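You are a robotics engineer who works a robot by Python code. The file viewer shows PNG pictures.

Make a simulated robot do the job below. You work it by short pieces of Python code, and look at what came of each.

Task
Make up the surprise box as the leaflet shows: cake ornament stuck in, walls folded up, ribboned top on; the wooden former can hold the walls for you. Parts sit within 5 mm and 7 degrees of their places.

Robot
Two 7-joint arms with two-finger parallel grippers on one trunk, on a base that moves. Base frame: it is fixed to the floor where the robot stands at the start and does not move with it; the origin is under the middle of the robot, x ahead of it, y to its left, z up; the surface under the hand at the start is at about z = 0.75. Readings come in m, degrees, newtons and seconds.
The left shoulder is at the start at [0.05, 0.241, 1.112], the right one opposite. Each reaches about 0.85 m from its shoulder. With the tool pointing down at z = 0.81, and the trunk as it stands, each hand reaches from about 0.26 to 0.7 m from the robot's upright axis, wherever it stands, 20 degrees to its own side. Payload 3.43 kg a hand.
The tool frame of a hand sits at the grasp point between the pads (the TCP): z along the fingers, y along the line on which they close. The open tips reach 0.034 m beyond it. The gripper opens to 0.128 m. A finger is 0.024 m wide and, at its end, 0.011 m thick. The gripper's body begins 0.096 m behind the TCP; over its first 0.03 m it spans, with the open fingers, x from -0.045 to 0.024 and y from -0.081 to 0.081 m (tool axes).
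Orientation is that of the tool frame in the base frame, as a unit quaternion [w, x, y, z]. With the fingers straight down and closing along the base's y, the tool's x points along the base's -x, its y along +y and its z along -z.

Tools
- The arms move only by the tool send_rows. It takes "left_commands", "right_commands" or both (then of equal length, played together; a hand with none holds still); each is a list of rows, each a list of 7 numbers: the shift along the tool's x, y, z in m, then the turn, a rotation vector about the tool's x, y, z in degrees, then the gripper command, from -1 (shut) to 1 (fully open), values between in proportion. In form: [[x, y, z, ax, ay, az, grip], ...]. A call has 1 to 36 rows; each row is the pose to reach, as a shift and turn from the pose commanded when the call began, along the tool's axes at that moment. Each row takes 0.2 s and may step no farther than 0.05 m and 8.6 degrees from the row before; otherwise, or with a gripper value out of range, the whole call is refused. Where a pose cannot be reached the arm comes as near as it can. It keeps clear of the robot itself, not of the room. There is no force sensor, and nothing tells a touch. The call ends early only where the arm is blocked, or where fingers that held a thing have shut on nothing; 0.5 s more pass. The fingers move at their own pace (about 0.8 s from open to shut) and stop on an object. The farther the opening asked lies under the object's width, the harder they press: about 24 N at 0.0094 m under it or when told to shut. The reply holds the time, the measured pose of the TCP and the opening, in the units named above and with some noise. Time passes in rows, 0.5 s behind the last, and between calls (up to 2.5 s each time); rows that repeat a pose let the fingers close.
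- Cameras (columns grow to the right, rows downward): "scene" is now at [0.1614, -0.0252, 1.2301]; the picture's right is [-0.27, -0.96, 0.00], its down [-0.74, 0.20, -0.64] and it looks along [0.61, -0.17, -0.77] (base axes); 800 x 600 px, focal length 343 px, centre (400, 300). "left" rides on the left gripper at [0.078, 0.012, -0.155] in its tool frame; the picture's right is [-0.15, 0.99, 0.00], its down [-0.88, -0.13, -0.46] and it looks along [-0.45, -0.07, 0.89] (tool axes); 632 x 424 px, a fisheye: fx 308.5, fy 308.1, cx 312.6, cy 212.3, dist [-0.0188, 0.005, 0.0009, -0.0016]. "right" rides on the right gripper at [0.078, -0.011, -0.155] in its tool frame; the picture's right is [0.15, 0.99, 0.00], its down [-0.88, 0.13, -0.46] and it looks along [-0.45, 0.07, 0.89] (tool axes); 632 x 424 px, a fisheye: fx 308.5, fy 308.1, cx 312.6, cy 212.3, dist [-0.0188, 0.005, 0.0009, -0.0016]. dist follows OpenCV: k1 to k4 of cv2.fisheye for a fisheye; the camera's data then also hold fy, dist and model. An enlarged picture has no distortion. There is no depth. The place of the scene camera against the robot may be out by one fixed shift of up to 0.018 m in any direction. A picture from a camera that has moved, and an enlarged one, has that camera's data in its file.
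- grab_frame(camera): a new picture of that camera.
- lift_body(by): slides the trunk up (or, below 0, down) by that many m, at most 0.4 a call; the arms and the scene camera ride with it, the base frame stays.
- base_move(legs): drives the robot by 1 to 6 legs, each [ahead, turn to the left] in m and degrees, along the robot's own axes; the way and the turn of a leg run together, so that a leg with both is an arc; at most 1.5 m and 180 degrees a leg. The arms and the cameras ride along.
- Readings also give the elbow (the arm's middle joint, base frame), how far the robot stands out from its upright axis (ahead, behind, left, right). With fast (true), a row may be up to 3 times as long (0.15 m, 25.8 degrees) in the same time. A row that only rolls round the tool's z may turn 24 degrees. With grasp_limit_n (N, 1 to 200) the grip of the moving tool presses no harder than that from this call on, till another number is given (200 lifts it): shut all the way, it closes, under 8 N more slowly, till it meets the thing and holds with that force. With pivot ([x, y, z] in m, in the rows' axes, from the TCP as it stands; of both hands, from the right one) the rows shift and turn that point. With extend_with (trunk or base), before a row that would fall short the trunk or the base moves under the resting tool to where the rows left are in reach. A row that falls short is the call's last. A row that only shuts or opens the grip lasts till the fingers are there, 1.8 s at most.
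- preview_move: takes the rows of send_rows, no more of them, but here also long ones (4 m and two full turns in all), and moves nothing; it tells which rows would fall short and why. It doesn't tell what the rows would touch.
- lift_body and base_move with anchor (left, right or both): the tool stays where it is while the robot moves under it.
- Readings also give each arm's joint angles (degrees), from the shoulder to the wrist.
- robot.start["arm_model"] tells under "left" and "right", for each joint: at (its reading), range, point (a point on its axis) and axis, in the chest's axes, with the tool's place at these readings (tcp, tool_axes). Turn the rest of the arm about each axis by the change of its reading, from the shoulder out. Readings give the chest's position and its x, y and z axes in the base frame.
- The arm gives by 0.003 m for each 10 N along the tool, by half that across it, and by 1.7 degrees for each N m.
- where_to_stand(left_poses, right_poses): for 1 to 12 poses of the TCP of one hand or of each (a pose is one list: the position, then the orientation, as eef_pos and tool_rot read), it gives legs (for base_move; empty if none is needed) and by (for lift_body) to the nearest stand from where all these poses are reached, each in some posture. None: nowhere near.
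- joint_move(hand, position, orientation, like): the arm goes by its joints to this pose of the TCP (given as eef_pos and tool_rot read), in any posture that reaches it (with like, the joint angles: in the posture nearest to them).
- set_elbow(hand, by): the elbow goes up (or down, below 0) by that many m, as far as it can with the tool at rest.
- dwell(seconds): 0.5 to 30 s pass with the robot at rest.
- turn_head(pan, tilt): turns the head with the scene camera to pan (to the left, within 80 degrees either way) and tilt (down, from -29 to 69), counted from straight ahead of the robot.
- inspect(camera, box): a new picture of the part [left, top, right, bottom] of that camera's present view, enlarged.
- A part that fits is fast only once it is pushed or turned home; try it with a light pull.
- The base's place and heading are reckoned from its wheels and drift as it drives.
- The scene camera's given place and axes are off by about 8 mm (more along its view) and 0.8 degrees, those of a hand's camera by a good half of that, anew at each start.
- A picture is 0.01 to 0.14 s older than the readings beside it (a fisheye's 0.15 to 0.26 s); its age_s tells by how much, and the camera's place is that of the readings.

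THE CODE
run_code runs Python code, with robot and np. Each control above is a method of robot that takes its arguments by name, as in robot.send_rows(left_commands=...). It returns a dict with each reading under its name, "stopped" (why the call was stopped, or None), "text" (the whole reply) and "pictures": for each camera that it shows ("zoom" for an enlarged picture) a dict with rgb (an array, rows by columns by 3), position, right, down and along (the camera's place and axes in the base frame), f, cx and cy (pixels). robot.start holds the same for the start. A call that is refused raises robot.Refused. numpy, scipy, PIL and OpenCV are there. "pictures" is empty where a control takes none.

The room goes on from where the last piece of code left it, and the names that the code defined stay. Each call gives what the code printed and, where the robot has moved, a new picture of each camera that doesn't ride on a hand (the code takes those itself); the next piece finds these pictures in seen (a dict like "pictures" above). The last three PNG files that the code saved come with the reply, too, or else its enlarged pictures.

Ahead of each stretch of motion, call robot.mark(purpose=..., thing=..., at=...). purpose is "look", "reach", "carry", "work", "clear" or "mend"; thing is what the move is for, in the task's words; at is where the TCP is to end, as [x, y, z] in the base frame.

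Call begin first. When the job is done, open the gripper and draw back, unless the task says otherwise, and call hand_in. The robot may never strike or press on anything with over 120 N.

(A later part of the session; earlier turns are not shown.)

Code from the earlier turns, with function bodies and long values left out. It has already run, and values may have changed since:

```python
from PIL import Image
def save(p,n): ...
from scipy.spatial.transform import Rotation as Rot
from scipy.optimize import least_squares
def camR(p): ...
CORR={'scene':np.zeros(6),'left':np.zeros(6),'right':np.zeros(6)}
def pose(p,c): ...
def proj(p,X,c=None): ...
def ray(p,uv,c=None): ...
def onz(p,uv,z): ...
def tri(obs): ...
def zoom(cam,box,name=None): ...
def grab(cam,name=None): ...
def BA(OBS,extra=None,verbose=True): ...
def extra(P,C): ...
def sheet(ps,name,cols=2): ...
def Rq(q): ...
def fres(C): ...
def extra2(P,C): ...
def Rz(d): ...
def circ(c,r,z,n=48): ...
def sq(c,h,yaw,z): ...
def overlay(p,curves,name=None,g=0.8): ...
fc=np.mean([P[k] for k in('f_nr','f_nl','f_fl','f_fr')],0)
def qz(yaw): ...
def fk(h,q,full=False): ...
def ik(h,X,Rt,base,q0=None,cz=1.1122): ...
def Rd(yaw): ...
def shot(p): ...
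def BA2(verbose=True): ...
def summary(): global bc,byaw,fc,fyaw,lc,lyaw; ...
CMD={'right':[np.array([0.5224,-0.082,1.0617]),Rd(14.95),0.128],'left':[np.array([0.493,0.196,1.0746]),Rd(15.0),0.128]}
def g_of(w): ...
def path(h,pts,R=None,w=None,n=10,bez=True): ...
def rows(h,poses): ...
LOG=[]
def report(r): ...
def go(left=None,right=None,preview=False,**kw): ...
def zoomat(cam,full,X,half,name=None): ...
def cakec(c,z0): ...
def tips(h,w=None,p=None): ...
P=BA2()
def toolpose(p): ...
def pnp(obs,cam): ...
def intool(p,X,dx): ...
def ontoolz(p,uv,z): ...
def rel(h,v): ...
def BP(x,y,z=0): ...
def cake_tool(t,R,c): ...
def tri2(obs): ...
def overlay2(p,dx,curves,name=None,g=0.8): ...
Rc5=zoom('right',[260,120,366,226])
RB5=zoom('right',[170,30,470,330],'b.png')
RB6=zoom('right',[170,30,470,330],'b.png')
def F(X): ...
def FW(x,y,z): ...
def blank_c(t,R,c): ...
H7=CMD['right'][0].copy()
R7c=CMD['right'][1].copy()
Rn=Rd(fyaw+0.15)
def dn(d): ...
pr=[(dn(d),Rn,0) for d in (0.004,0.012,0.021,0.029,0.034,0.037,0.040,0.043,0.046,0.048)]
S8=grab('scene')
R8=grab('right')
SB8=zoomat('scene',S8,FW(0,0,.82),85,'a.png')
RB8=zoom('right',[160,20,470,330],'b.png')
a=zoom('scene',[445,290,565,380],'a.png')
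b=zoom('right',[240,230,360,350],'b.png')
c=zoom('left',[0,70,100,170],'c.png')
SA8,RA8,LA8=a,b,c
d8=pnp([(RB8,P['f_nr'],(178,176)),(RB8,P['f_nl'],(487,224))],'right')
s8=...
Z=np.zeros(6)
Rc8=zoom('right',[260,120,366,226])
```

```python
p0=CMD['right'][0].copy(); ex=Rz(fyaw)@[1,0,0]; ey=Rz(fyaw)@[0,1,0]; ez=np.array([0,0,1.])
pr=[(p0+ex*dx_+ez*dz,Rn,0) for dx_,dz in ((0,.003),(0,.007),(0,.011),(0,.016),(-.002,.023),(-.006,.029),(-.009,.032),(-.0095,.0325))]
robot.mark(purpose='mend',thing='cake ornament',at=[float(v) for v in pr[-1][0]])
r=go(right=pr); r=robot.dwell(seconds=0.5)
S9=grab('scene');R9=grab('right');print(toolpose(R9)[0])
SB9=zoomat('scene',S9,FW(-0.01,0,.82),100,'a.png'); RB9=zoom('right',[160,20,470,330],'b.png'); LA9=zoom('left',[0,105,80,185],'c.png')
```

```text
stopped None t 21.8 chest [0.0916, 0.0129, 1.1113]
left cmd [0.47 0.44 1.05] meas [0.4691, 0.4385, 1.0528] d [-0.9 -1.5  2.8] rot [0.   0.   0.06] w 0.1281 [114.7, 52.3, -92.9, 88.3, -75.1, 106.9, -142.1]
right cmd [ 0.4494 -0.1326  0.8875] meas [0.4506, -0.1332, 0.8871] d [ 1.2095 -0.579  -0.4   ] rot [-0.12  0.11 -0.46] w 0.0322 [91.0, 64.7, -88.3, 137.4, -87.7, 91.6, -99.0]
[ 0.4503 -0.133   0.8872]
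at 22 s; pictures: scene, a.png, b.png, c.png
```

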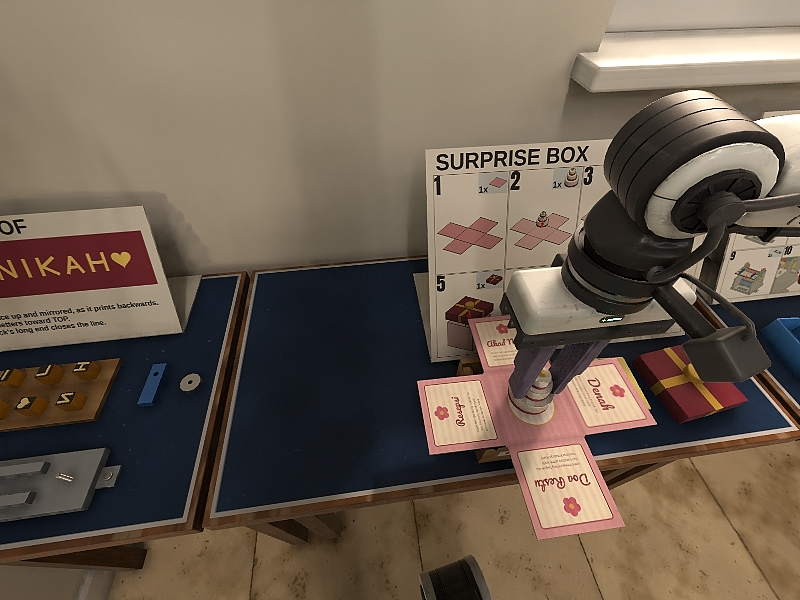

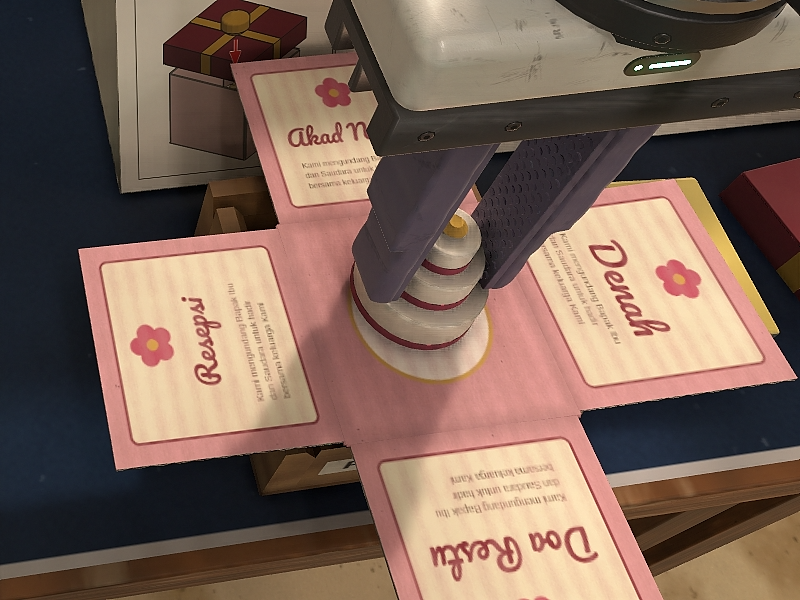

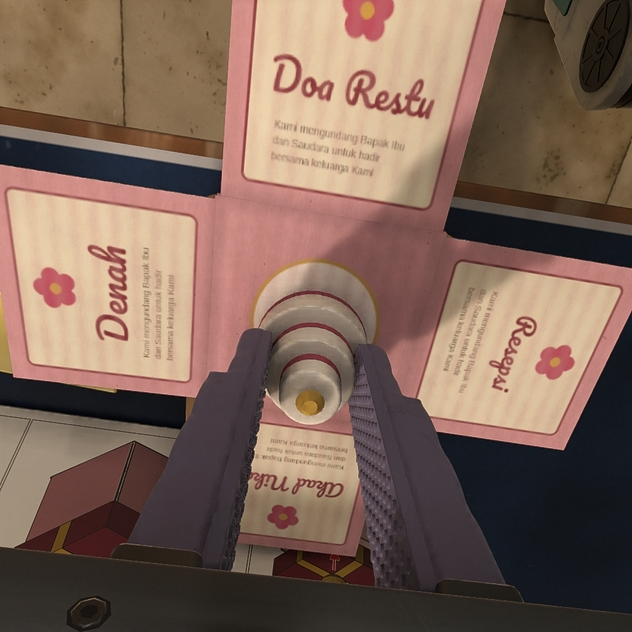

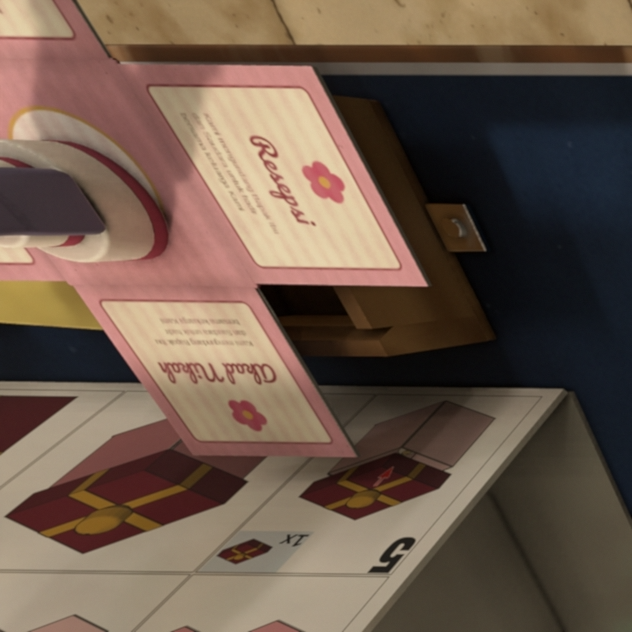

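```python
d9=np.array([1.0e-3,0.3e-3,-0.5e-3,0,0,0]); s9=pnp([(SB9,P['f_fl'],(208,181)),(SB9,P['f_nl_b'],(261,495)),(SB9,P['f_nl'],(286,454))],'scene')
def fitblank(obs):
    # obs: (pic,dx,part,xy,uv); part in base,ak,doa,re,den
    ax={'ak':np.array([1,0,0.]),'doa':np.array([-1,0,0.]),'re':np.array([0,1,0.]),'den':np.array([0,-1,0.])}; ks=list(ax)
    def pt(x,part,xy):
        v=np.array([xy[0],xy[1],0.])
        if part!='base':
            a=ax[part]; d=v@a-0.0445; th=np.radians(x[6+ks.index(part)]); v=v-a*d+a*d*np.cos(th)+ez*d*np.sin(th)
        v=Rot.from_rotvec(x[3:6],degrees=True).apply(v)+x[:3]; return FW(*v)
    def res(x): return np.r_[np.concatenate([proj(p,pt(x,part,xy),CORR[p['cam']]+dx)-uv for p,dx,part,xy,uv in obs]),x[3:]*0.01]
    s=least_squares(res,np.r_[0,0,.82,np.zeros(7)],x_scale=np.r_[[.001]*3,[1]*7]); print('pos',s.x[:3],'rot',s.x[3:6].round(2),dict(zip(ks,s.x[6:].round(1).tolist())),'rms',np.sqrt(np.mean(s.fun**2)).round(2)); return s.x
a_,b_,f_=.1295,.0435,.1079
x9=fitblank([(SB9,s9,'re',(0,f_),(152,345)),(SB9,s9,'den',(0,-f_),(679,279)),(SB9,s9,'ak',(f_,0),(334,92)),(SB9,s9,'re',(b_,a_),(78,250)),(SB9,s9,'re',(-b_,a_),(116,469)),(SB9,s9,'den',(-b_,-a_),(797,377)),(SB9,s9,'den',(b_,-a_),(673,180)),(SB9,s9,'ak',(a_,b_),(231,64)),(SB9,s9,'base',(-.045,.0455),(345,444)),(SB9,s9,'base',(-.045,-.0455),(582,413)),(SB9,s9,'base',(.045,.0455),(275,225)),
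(RB9,d9,'re',(0,f_),(554,362)),(RB9,d9,'den',(0,-f_),(55,288)),(RB9,d9,'ak',(f_,0),(284,517)),(RB9,d9,'doa',(-f_,0),(367,11)),(RB9,d9,'re',(b_,a_),(563,450)),(RB9,d9,'ak',(a_,b_),(357,557)),(RB9,d9,'base',(-.045,.0455),(448,233)),(RB9,d9,'base',(-.045,-.0455),(215,194))])
x8=fitblank([(SB8,s8,'re',(0,f_),(113,359)),(SB8,s8,'den',(0,-f_),(701,284)),(SB8,s8,'re',(b_,a_),(31,245)),(SB8,s8,'re',(-b_,a_),(73,492)),(SB8,s8,'den',(b_,-a_),(700,165)),(SB8,s8,'ak',(a_,b_),(199,48)),(SB8,s8,'base',(-.045,.0455),(316,485)),(SB8,s8,'base',(-.045,-.0455),(578,451)),(SB8,s8,'base',(.045,.0455),(243,243)),
(RB8,d8,'re',(0,f_),(563,373)),(RB8,d8,'den',(0,-f_),(44,298)),(RB8,d8,'ak',(f_,0),(283,524)),(RB8,d8,'doa',(-f_,0),(368,8)),(RB8,d8,'re',(b_,a_),(574,469)),(RB8,d8,'ak',(a_,b_),(357,567)),(RB8,d8,'base',(-.045,.0455),(448,235)),(RB8,d8,'base',(-.045,-.0455),(215,193))])
for r_,c_ in LOG[-5:]:
    t,R=fk('right',r_['right_joint angles']); A=np.array(r_['chest axes']).T; print(Rot.from_matrix(A@R@c_['right'][1].T).as_rotvec(degrees=True).round(2),(A@t+r_['chest position']-c_['right'][0])*1000)
Rc9=zoom('right',[260,120,366,226]); sheet([Rc8,Rc9],'a.png'); Sc9=zoom('scene',[472,365,592,455],'b.png')
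```

```text
pnp [0.4373 0.537  0.0353] [-0.0239  0.0437  0.0368] rms 0.31003301490839397
pos [-0.0213 -0.0011  0.8316] rot [-0.22  1.59 -0.77] {'ak': 2.2, 'doa': -3.2, 're': 1.0, 'den': 2.5} rms 0.7
pos [-0.0107 -0.0004  0.8084] rot [-0.31  1.35 -0.74] {'ak': 9.1, 'doa': 1.5, 're': 12.8, 'den': 15.8} rms 0.94
[-0.05 -0.09 -0.14] [ 0.2395 -0.0033  5.4433]
[ 0.04 -0.05 -0.15] [ 0.6101 -0.1307 -0.9029]
[-0.21  0.08 -0.13] [ 1.5726  0.7148 -0.5494]
[-0.29 -0.37 -0.4 ] [2.0549 0.797  9.1703]
[-0.15  0.1  -0.39] [ 0.0825  0.2303 -0.6543]
at 22 s; pictures: a.png, b.png
```

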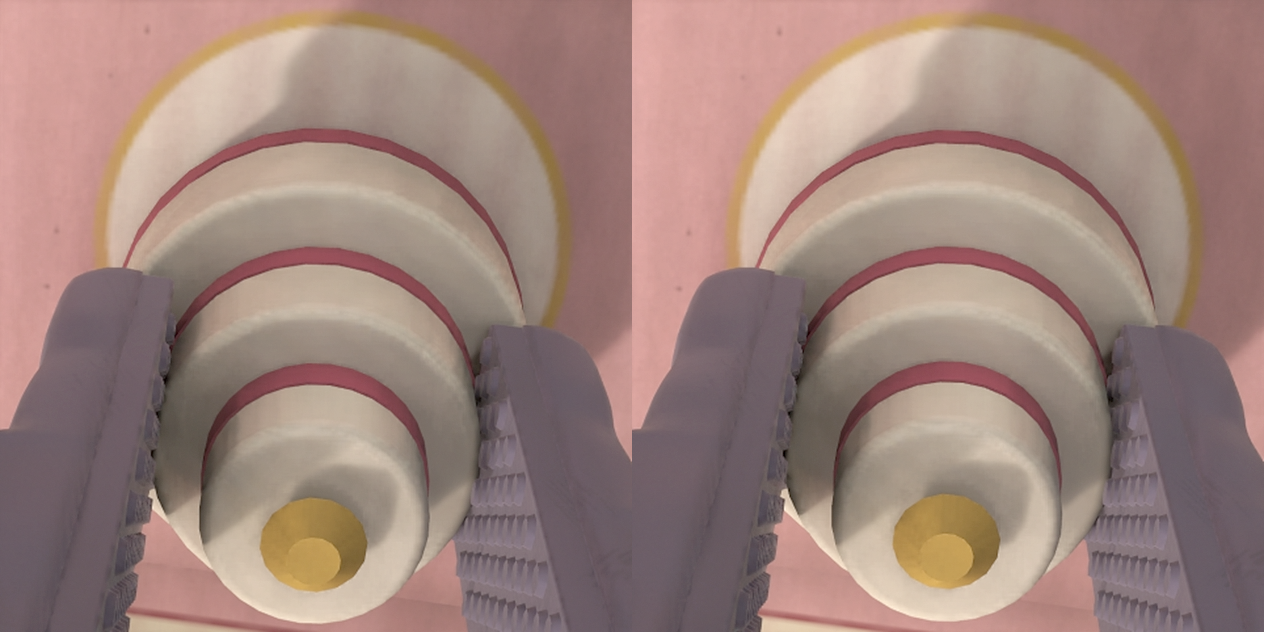

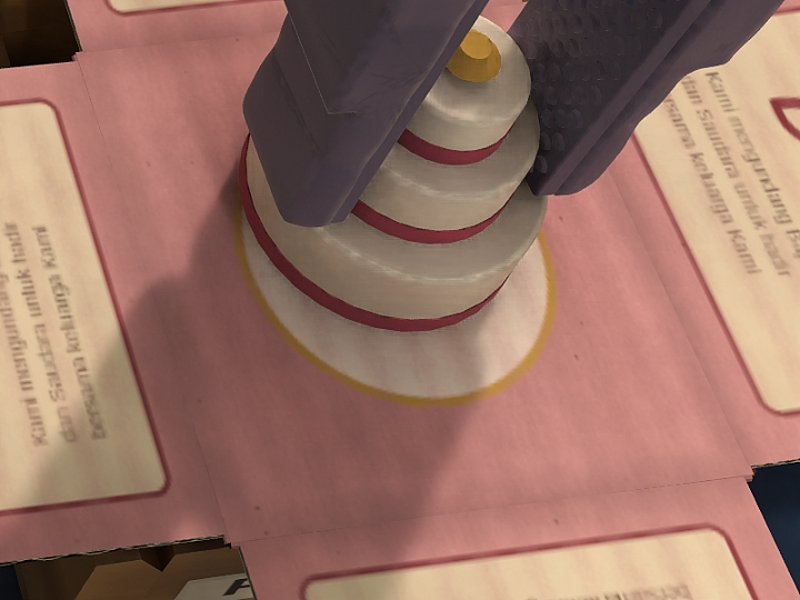

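```python
def rigid(h,piv_from,piv_to,rotvec_deg):
    p,R,w=CMD[h]; Q=Rot.from_rotvec(rotvec_deg,degrees=True).as_matrix(); return (np.array(piv_to)+Q@(p-np.array(piv_from)),Q@R,w)
pv=FW(-0.0663,-0.0005,0.8326)
pr=[]
for a,zz in ((.12,.8315),(.35,.8285),(.62,.824),(.85,.819),(1,.8145),(1,.8118),(1,.8098),(1,.8083),(1,.8083)):
    pr.append(rigid('right',pv,FW(-0.0663+a*0.0078,-0.0005+a*0.0005,zz),a*(-9*ey+0.6*ez)))
print(F(pr[-1][0])); go(right=pr,preview=True)
d=np.abs(RB5['rgb'].astype(int)-RB6['rgb'].astype(int)).sum(2); Image.fromarray(np.clip(d*3,0,255).astype(np.uint8)).save('a.png')
```

```text
[-0.0134 -0.0016  0.871 ]
right hand would fall short: row 5, 6, 7, 8, 9 (row 5: joint 4 at its end (1 is at the shoulder); short by 0.004 m and 2.0 degrees; the last pose is in reach with the trunk moved by 0.05 m; with extend_with the robot looks for a place from which the rows are in reach)
at 22 s; pictures: scene, a.png
```

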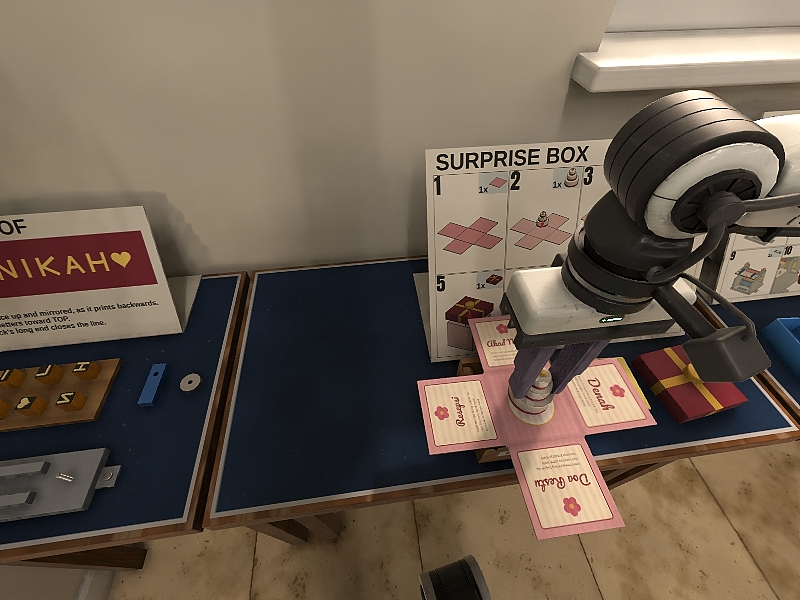

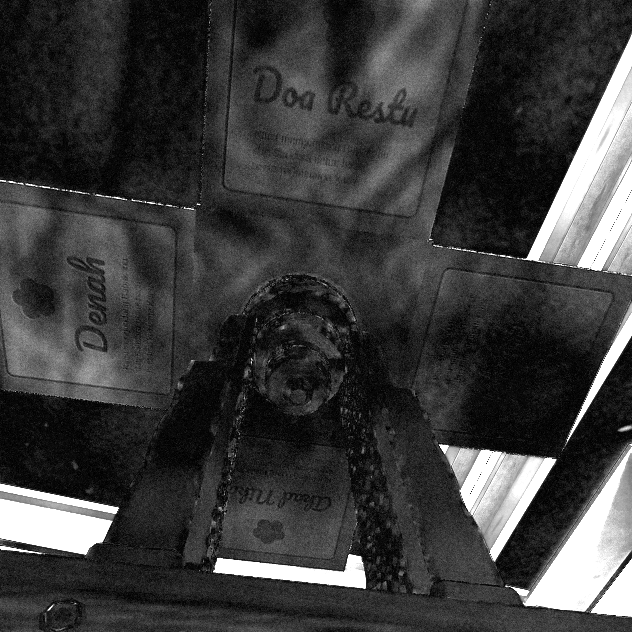

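```python
pv=FW(-0.0207,0.0444,0.8314); C9=list(CMD['right'])
pr=[]
for a,zz in ((.12,.8305),(.35,.828),(.62,.824),(.85,.820),(1,.816),(1,.8135),(1,.8118),(1,.8103),(1,.809)):
    pr.append(rigid('right',pv,FW(-0.0207+a*0.0072,0.0444+a*0.0011,zz),a*(-9*ex-1.0*ey+0.6*ez)))
rr=go(right=pr,preview=True)
if 'every row is in reach' in rr['text']:
    robot.mark(purpose='mend',thing='cake ornament',at=[float(v) for v in pr[-1][0]])
    r=go(right=pr); r=robot.dwell(seconds=0.5)
    S10=grab('scene');R10=grab('right');print(toolpose(R10)[0])
    SB10=zoomat('scene',S10,FW(-0.01,0,.82),100,'a.png'); RB10=zoom('right',[160,20,470,330],'b.png'); LA10=zoom('left',[0,105,80,185],'c.png')
```

```text
every row is in reach
stopped None t 24.5 chest [0.0916, 0.0128, 1.1114]
left cmd [0.47 0.44 1.05] meas [0.469, 0.4386, 1.0526] d [-1.  -1.4  2.6] rot [0.   0.   0.06] w 0.1281 [114.6, 52.3, -92.9, 88.3, -75.1, 106.9, -142.1]
right cmd [ 0.4547 -0.1213  0.8719] meas [0.4541, -0.1205, 0.8719] d [-0.5648  0.8442 -0.0011] rot [ 0.33 -0.06 -0.12] w 0.0322 [91.7, 53.7, -93.4, 134.7, -91.8, 96.5, -91.6]
[ 0.454  -0.1207  0.8723]
at 25 s; pictures: scene, a.png, b.png, c.png
```

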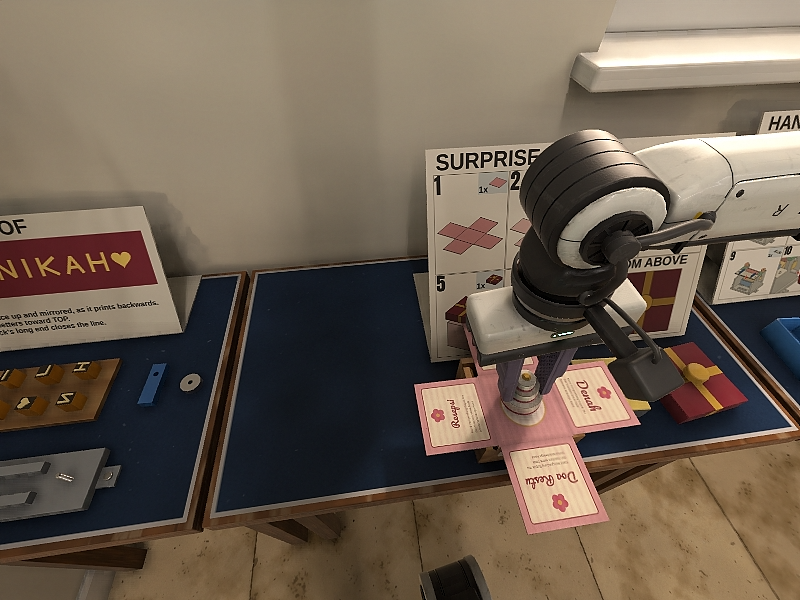

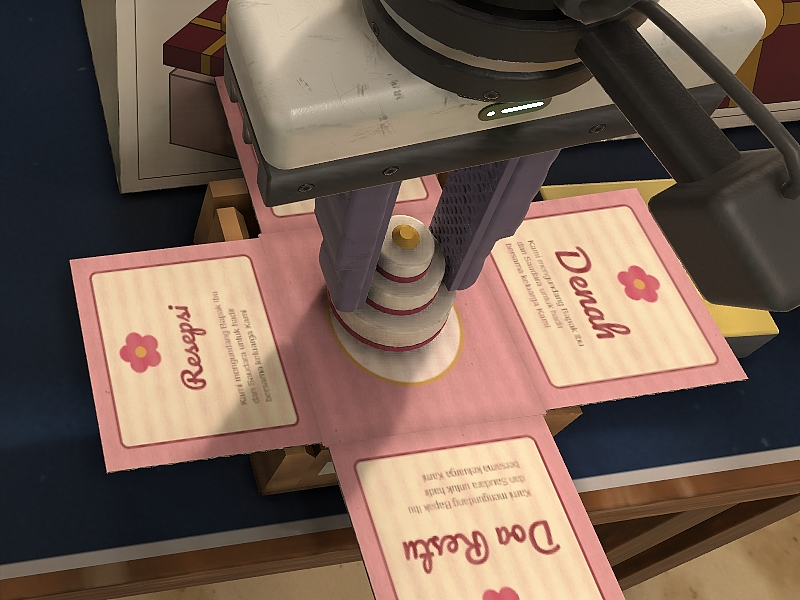

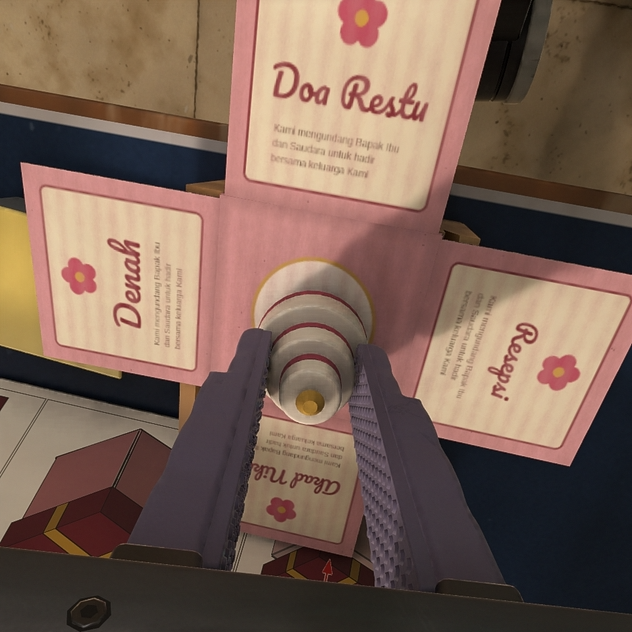

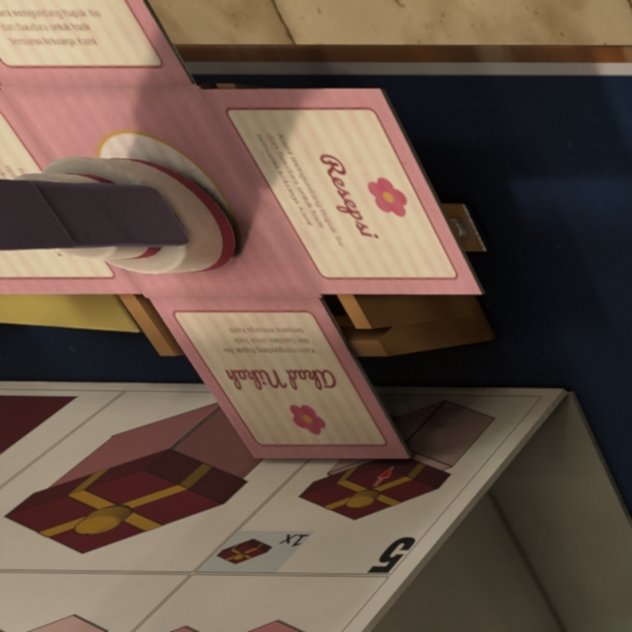

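```python
d10=pnp([(RB10,P['f_nr'],(187,184)),(RB10,P['f_nl'],(480,239))],'right'); s10=pnp([(SB10,P['f_fl'],(208,181)),(SB10,P['f_nl_b'],(261,495)),(SB10,P['f_nl'],(286,454)),(SB10,P['f_nr'],(583,413))],'scene')
l10=pnp([(LA10,P['br_f'],(487,251)),(LA10,P['br_n'],(464,203)),(LA10,P['f_fl'],(386,357)),(LA10,P['f_fr'],(160,355))],'left')
x10=fitblank([(SB10,s10,'re',(0,f_),(141,353)),(SB10,s10,'den',(0,-f_),(639,284)),(SB10,s10,'re',(b_,a_),(70,260)),(SB10,s10,'re',(-b_,a_),(106,472)),(SB10,s10,'den',(-b_,-a_),(749,378)),(SB10,s10,'den',(b_,-a_),(637,188)),(SB10,s10,'ak',(a_,b_),(215,77)),(SB10,s10,'base',(-.045,.0455),(323,446)),(SB10,s10,'base',(-.045,-.0455),(548,413)),(SB10,s10,'base',(.045,.0455),(257,234)),
(RB10,d10,'re',(0,f_),(558,372)),(RB10,d10,'den',(0,-f_),(79,276)),(RB10,d10,'ak',(f_,0),(281,510)),(RB10,d10,'doa',(-f_,0),(363,18)),(RB10,d10,'re',(b_,a_),(568,467)),(RB10,d10,'ak',(a_,b_),(351,558)),(RB10,d10,'den',(-b_,-a_),(21,163)),(RB10,d10,'den',(b_,-a_),(46,359)),(RB10,d10,'base',(-.045,.0455),(443,235)),(RB10,d10,'base',(-.045,-.0455),(219,194)),
(LA10,l10,'re',(0,f_),(389,197)),(LA10,l10,'ak',(f_,0),(308,419)),(LA10,l10,'re',(b_,a_),(479,295)),(LA10,l10,'re',(-b_,a_),(382,88)),(LA10,l10,'ak',(a_,b_),(408,459)),(LA10,l10,'ak',(a_,-b_),(253,458))])
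print(F(toolpose(R10)[0]),F(CMD['right'][0]))
# cake bottom centre in tool
Rc10=zoom('right',[260,120,366,226]); t,R=toolpose(R10)
sheet([overlay(Rc10,cake_tool(t,R,np.array([0.0003,0.0005,0.0565])),g=1),Rc10],'b.png')
```

```text
pnp [ 0.8218  0.2636 -1.0834] [ 0.0016  0.0394 -0.0179] rms 0.3714168865810206
pnp [0.4799 0.5713 0.2117] [-0.0318  0.0217 -0.0096] rms 0.42346892935545954
pnp [-0.5118 -0.4596  1.3673] [0.0065 0.1274 0.0069] rms 1.0150482670494871
pos [-0.0142  0.0004  0.8106] rot [-0.21 -0.22  0.02] {'ak': 0.7, 'doa': 0.6, 're': 1.1, 'den': 1.9} rms 1.02
[-0.006   0.0086  0.8723] [-0.0054  0.008   0.8719]
at 25 s; pictures: b.png
```

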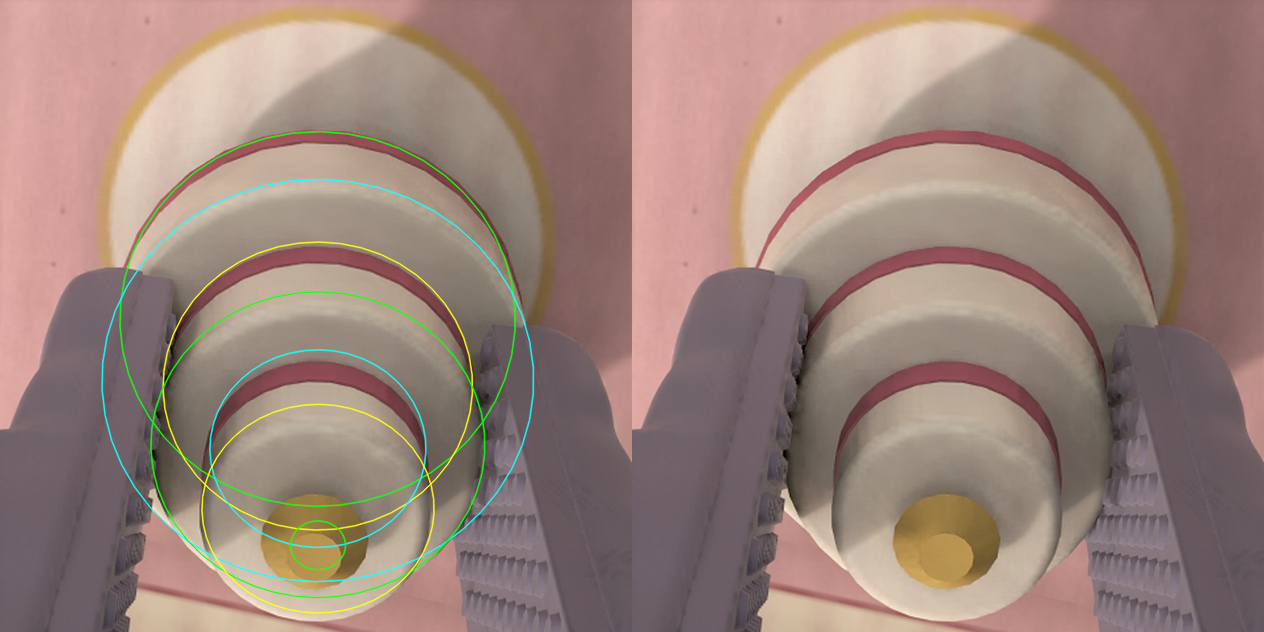

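```python
tgt=FW(-0.0152,-0.0007,0.875); Rn=Rot.from_rotvec(-0.4*ey,degrees=True).as_matrix()@Rd(fyaw+0.3)
pr=path('right',[FW(-0.008,0.005,0.880),tgt],Rn,n=5)
robot.mark(purpose='mend',thing='cake ornament',at=[float(v) for v in FW(-0.0152,-0.0007,0.866)])
r=go(right=pr); r=robot.dwell(seconds=0.5)
S11=grab('scene');R11=grab('right');print(F(toolpose(R11)[0]))
SB11=zoomat('scene',S11,FW(-0.01,0,.82),100,'a.png'); RB11=zoom('right',[160,20,470,330],'b.png'); Rc11=zoom('right',[260,120,366,226],'c.png')
```

```text
stopped None t 26.4 chest [0.0916, 0.013, 1.1114]
left cmd [0.47 0.44 1.05] meas [0.469, 0.4387, 1.0525] d [-1.  -1.3  2.5] rot [-0.11 -0.01  0.06] w 0.1281 [114.6, 52.3, -92.9, 88.3, -75.1, 106.9, -142.1]
right cmd [ 0.446  -0.1311  0.875 ] meas [0.4461, -0.1299, 0.8749] d [ 0.1163  1.2231 -0.1   ] rot [ 0.22 -0.16 -0.04] w 0.0322 [90.4, 64.5, -90.6, 138.6, -90.6, 89.6, -98.2]
[-0.0165 -0.0002  0.876 ]
at 27 s; pictures: scene, a.png, b.png, c.png
```

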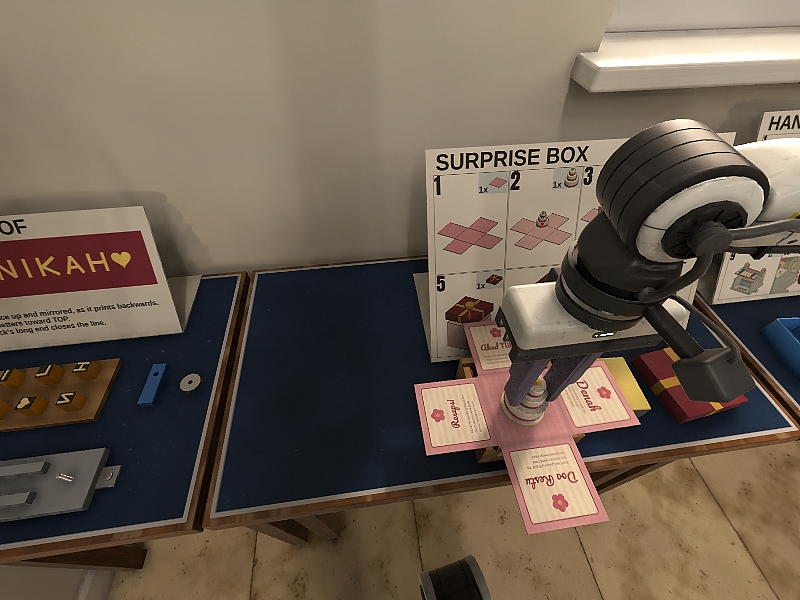

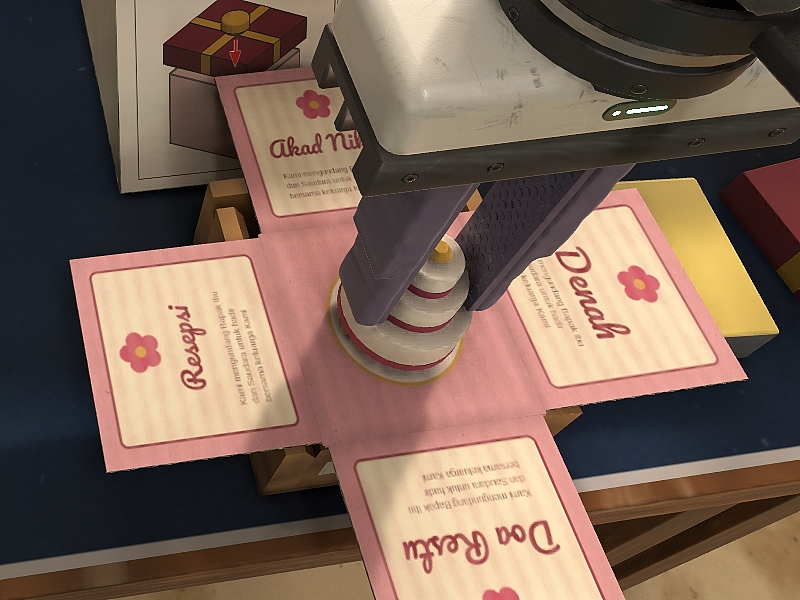

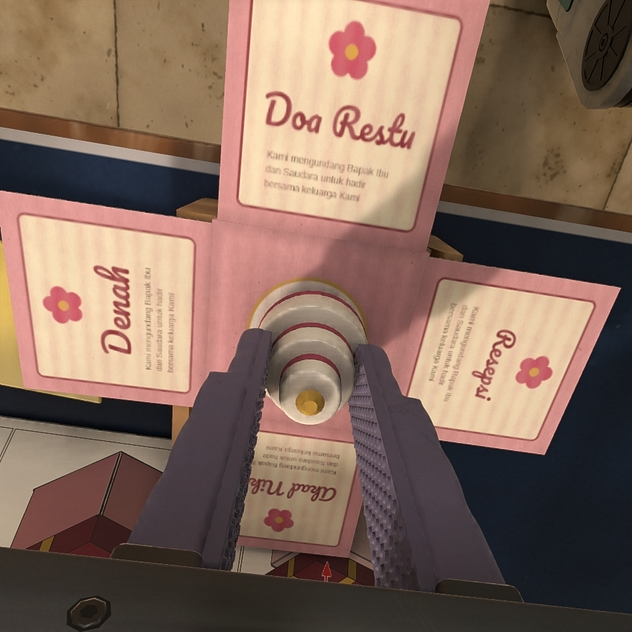

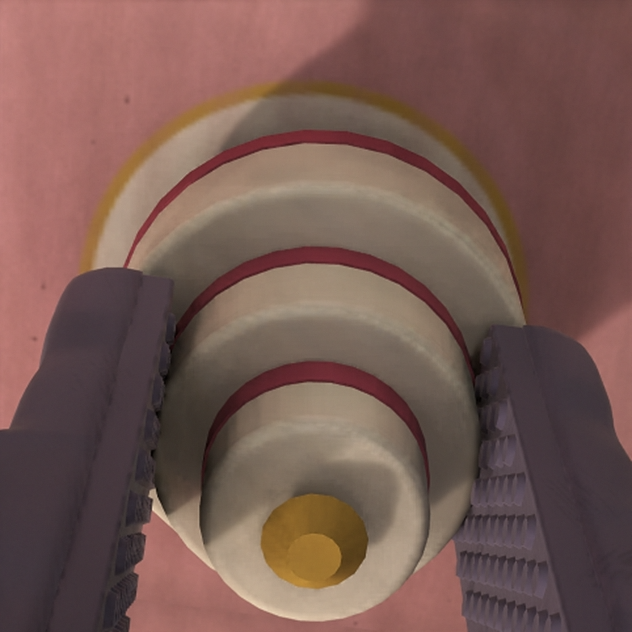

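```python
def BW(x,y): return FW(-0.0142+x,0.0004+y,0.8106+(0.0012 if max(abs(x),abs(y))>.1 else 0))
o=[(RB11,BW(0,f_),(534,372)),(RB11,BW(0,-f_),(63,305)),(RB11,BW(f_,0),(279,520)),(RB11,BW(-f_,0),(352,51)),(RB11,BW(b_,a_),(541,455)),(RB11,BW(-b_,a_),(620,287)),(RB11,BW(b_,-a_),(21,391)),(RB11,BW(a_,b_),(349,558)),(RB11,BW(-.045,.0455),(430,255)),(RB11,BW(-.045,-.0455),(212,219)),(RB11,P['f_nr'],(176,208)),(RB11,P['f_nl'],(465,254))]
d11=pnp(o,'right'); B11=intool(R11,BW(0,0),d11); print('blank in tool',B11,'former',intool(R11,fc,d11),'x',intool(R11,BW(.1,0),d11)-B11,'y',intool(R11,BW(0,.1),d11)-B11)
```

```text
pnp [0.5275 0.7176 1.6868] [-0.0604  0.2639  0.0749] rms 1.3635210626247722
blank in tool [-0.0002 -0.0012  0.0643] former [-0.0144 -0.0017  0.0665] x [-0.1    -0.0007  0.001 ] y [-0.0007  0.1     0.0005]
at 27 s; pictures: none, as the robot has not moved
```

```python
X0,Y0=-0.0152,-0.0024
pr=[(FW(X0,y,z),Rn,0) for y,z in ((-0.002,.874),(Y0,.871),(Y0,.868),(Y0,.8655),(Y0,.863),(Y0,.860),(Y0,.858),(Y0,.858))]
r=go(right=pr); r=robot.dwell(seconds=0.5)
def look(tag=None):
    global Sx,Rx,SBx,RBx,Rcx,LAx
    Sx=grab('scene');Rx=grab('right');print('tool',F(toolpose(Rx)[0]),'cmd',F(CMD['right'][0]))
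    SBx=zoomat('scene',Sx,FW(-0.01,0,.82),100,'a.png'); RBx=zoom('right',[160,20,470,330],'b.png'); Rcx=zoom('right',[260,120,366,226]); LAx=zoom('left',[0,105,80,185]); sheet([Rcx,LAx],'c.png')
look(); RB12,Rc12,SB12=RBx,Rcx,SBx
```

```text
stopped None t 28.6 chest [0.0915, 0.0131, 1.1119]
left cmd [0.47 0.44 1.05] meas [0.4681, 0.4386, 1.0537] d [-1.9 -1.4  3.7] rot [-0.1  -0.13  0.06] w 0.1281 [114.6, 52.3, -92.9, 88.4, -75.1, 106.8, -142.0]
right cmd [ 0.4462 -0.1328  0.858 ] meas [0.4456, -0.1326, 0.8658] d [-0.5898  0.2106  7.8   ] rot [-0.23 -0.42 -0.04] w 0.0322 [88.8, 64.9, -91.4, 138.7, -92.8, 88.8, -98.4]
tool [-0.0167 -0.0018  0.8653] cmd [-0.0152 -0.0024  0.858 ]
at 29 s; pictures: scene, a.png, b.png, c.png
```

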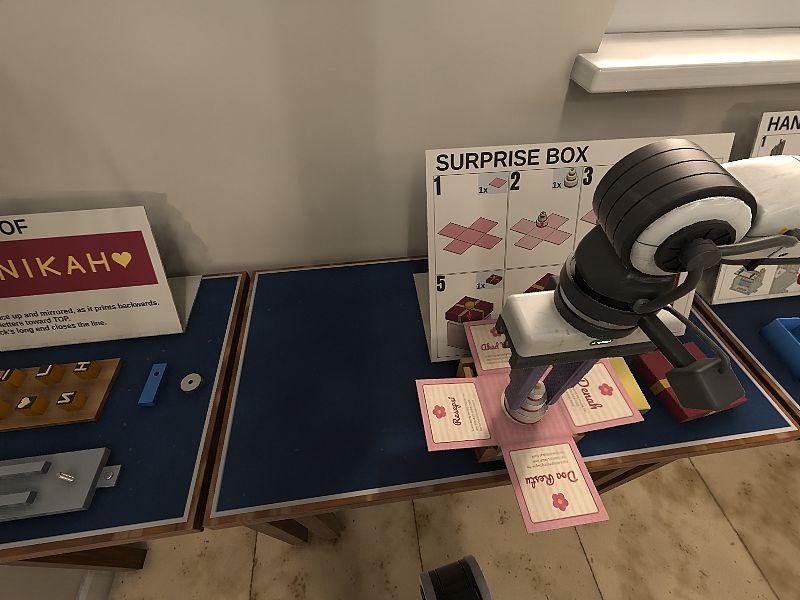

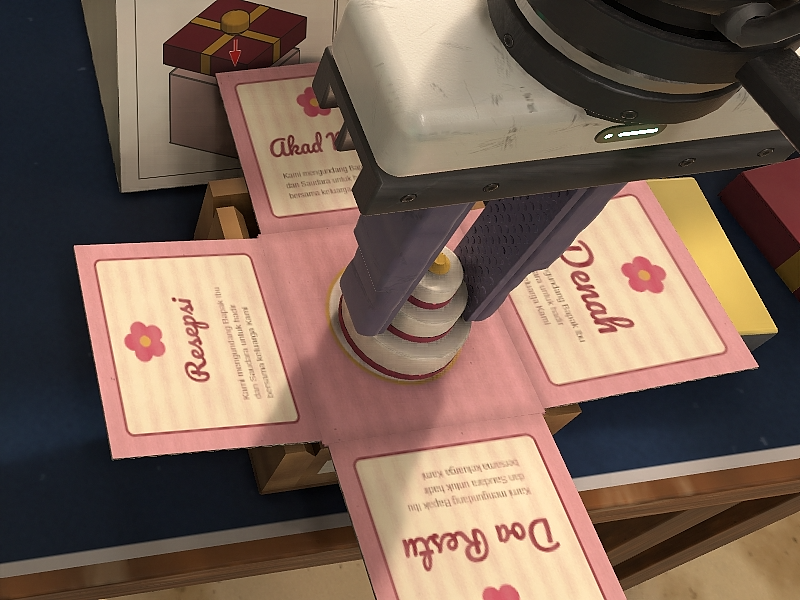

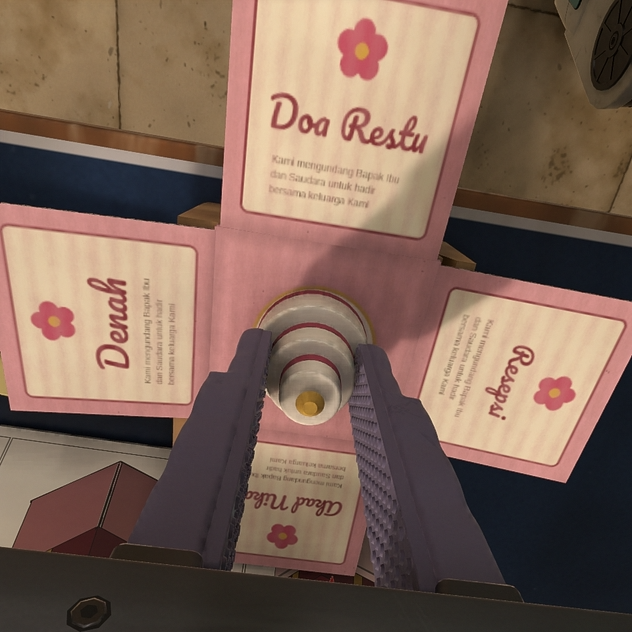

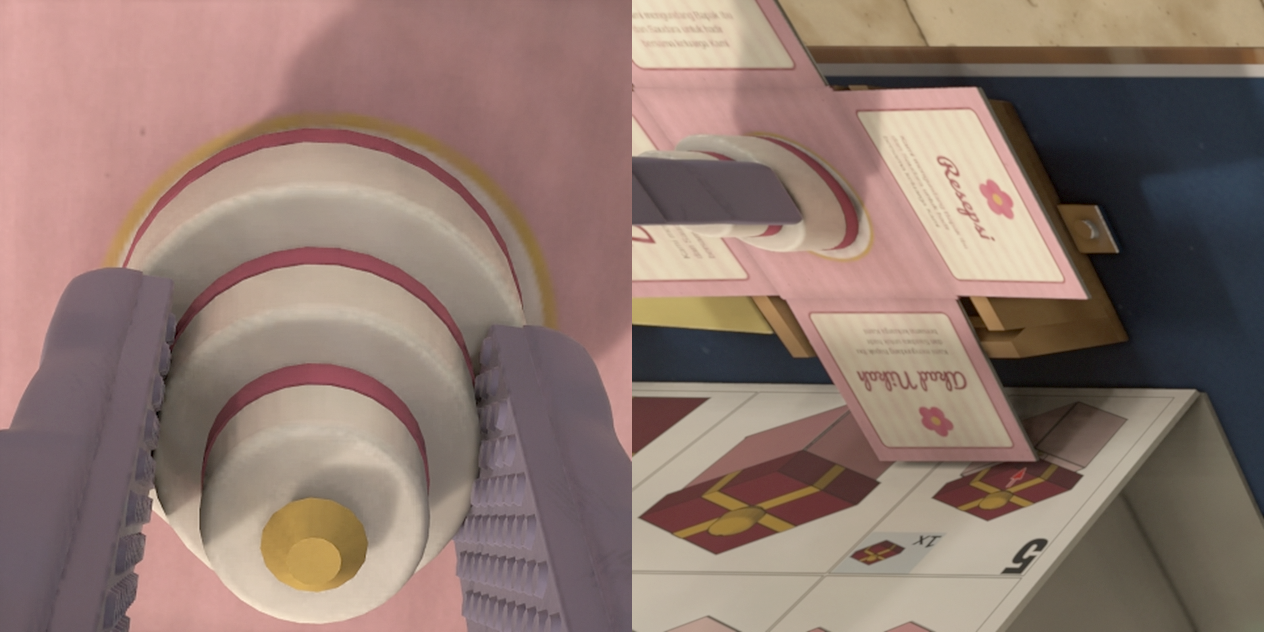

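```python
robot.mark(purpose='work',thing='box walls',at=[float(v) for v in FW(-0.001,Y0,0.815)])
pr=[(FW(X0+d,Y0,0.858-d*0.2),Rn,0) for d in (.001,.0023,.0037,.005)]
r=go(right=pr); r=robot.dwell(seconds=0.5); look()
```

```text
stopped None t 30.3 chest [0.0914, 0.0132, 1.1117]
left cmd [0.47 0.44 1.05] meas [0.4679, 0.4387, 1.0539] d [-2.1 -1.3  3.9] rot [-0.1  -0.13  0.06] w 0.1281 [114.6, 52.3, -92.9, 88.3, -75.1, 106.9, -142.0]
right cmd [ 0.4512 -0.1322  0.857 ] meas [0.4501, -0.1318, 0.8655] d [-1.0529  0.4042  8.5   ] rot [-0.25 -0.07 -0.04] w 0.0322 [88.7, 64.6, -91.3, 137.7, -92.6, 88.8, -99.1]
tool [-0.0132 -0.0024  0.8652] cmd [-0.0102 -0.0024  0.857 ]
at 31 s; pictures: scene, a.png, b.png, c.png
```

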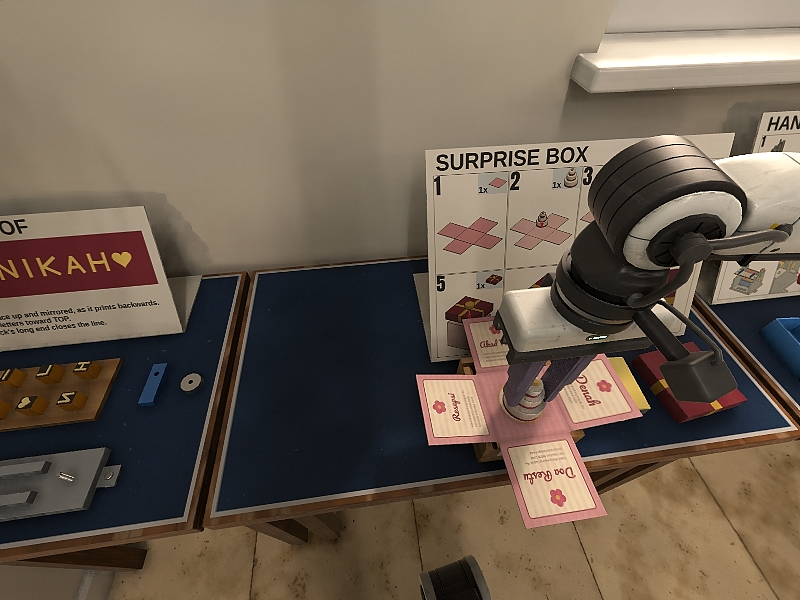

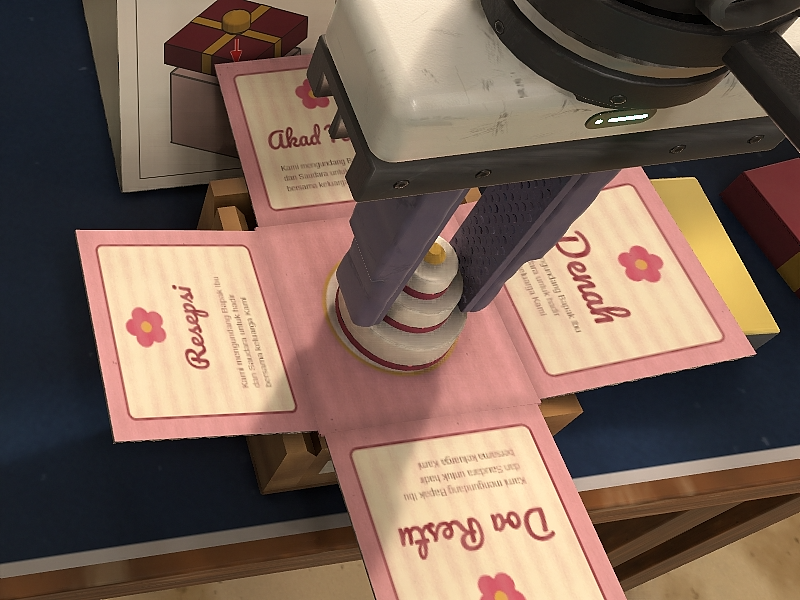

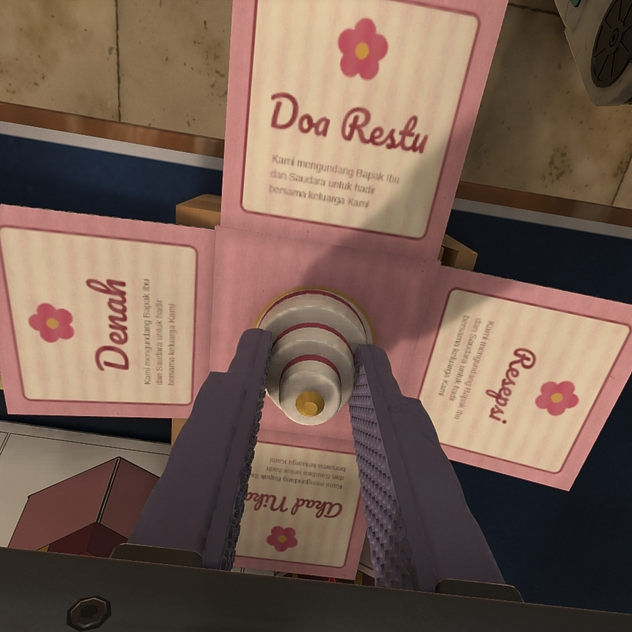

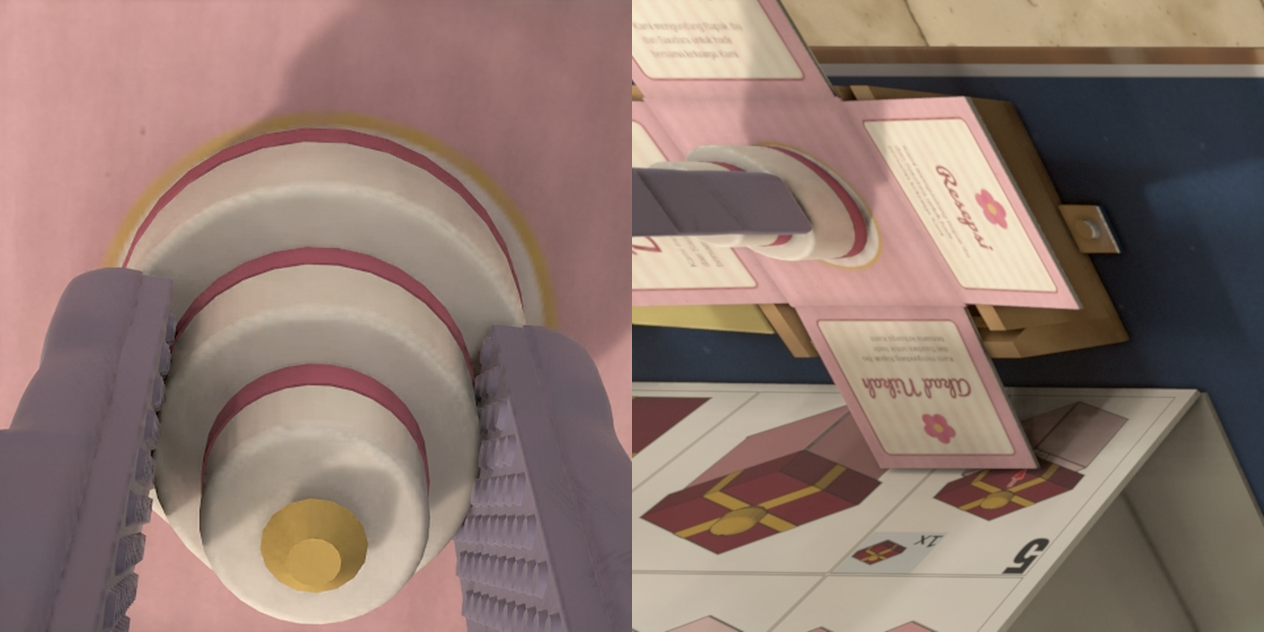

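```python
Y0=-0.0027
pr=[(FW(x,Y0,z),Rn,0) for x,z in ((-.009,.856),(-.0077,.855),(-.0064,.8545),(-.005,.854),(-.0037,.8535),(-.0027,.853))]
r=go(right=pr); r=robot.dwell(seconds=0.5); look()
```

```text
stopped None t 32.5 chest [0.0911, 0.0129, 1.1112]
left cmd [0.47 0.44 1.05] meas [0.4671, 0.4387, 1.0529] d [-2.9 -1.3  2.9] rot [-0.1  -0.13  0.06] w 0.1281 [114.6, 52.3, -92.9, 88.3, -75.1, 106.9, -142.0]
right cmd [ 0.4586 -0.1316  0.853 ] meas [0.455, -0.1297, 0.8617] d [-3.6339  1.8925  8.7   ] rot [-0.16  0.39  0.19] w 0.0323 [88.2, 64.3, -91.4, 136.1, -92.7, 88.4, -100.4]
tool [-0.0042 -0.0003  0.8604] cmd [-0.0027 -0.0027  0.853 ]
at 34 s; pictures: scene, a.png, b.png, c.png
```

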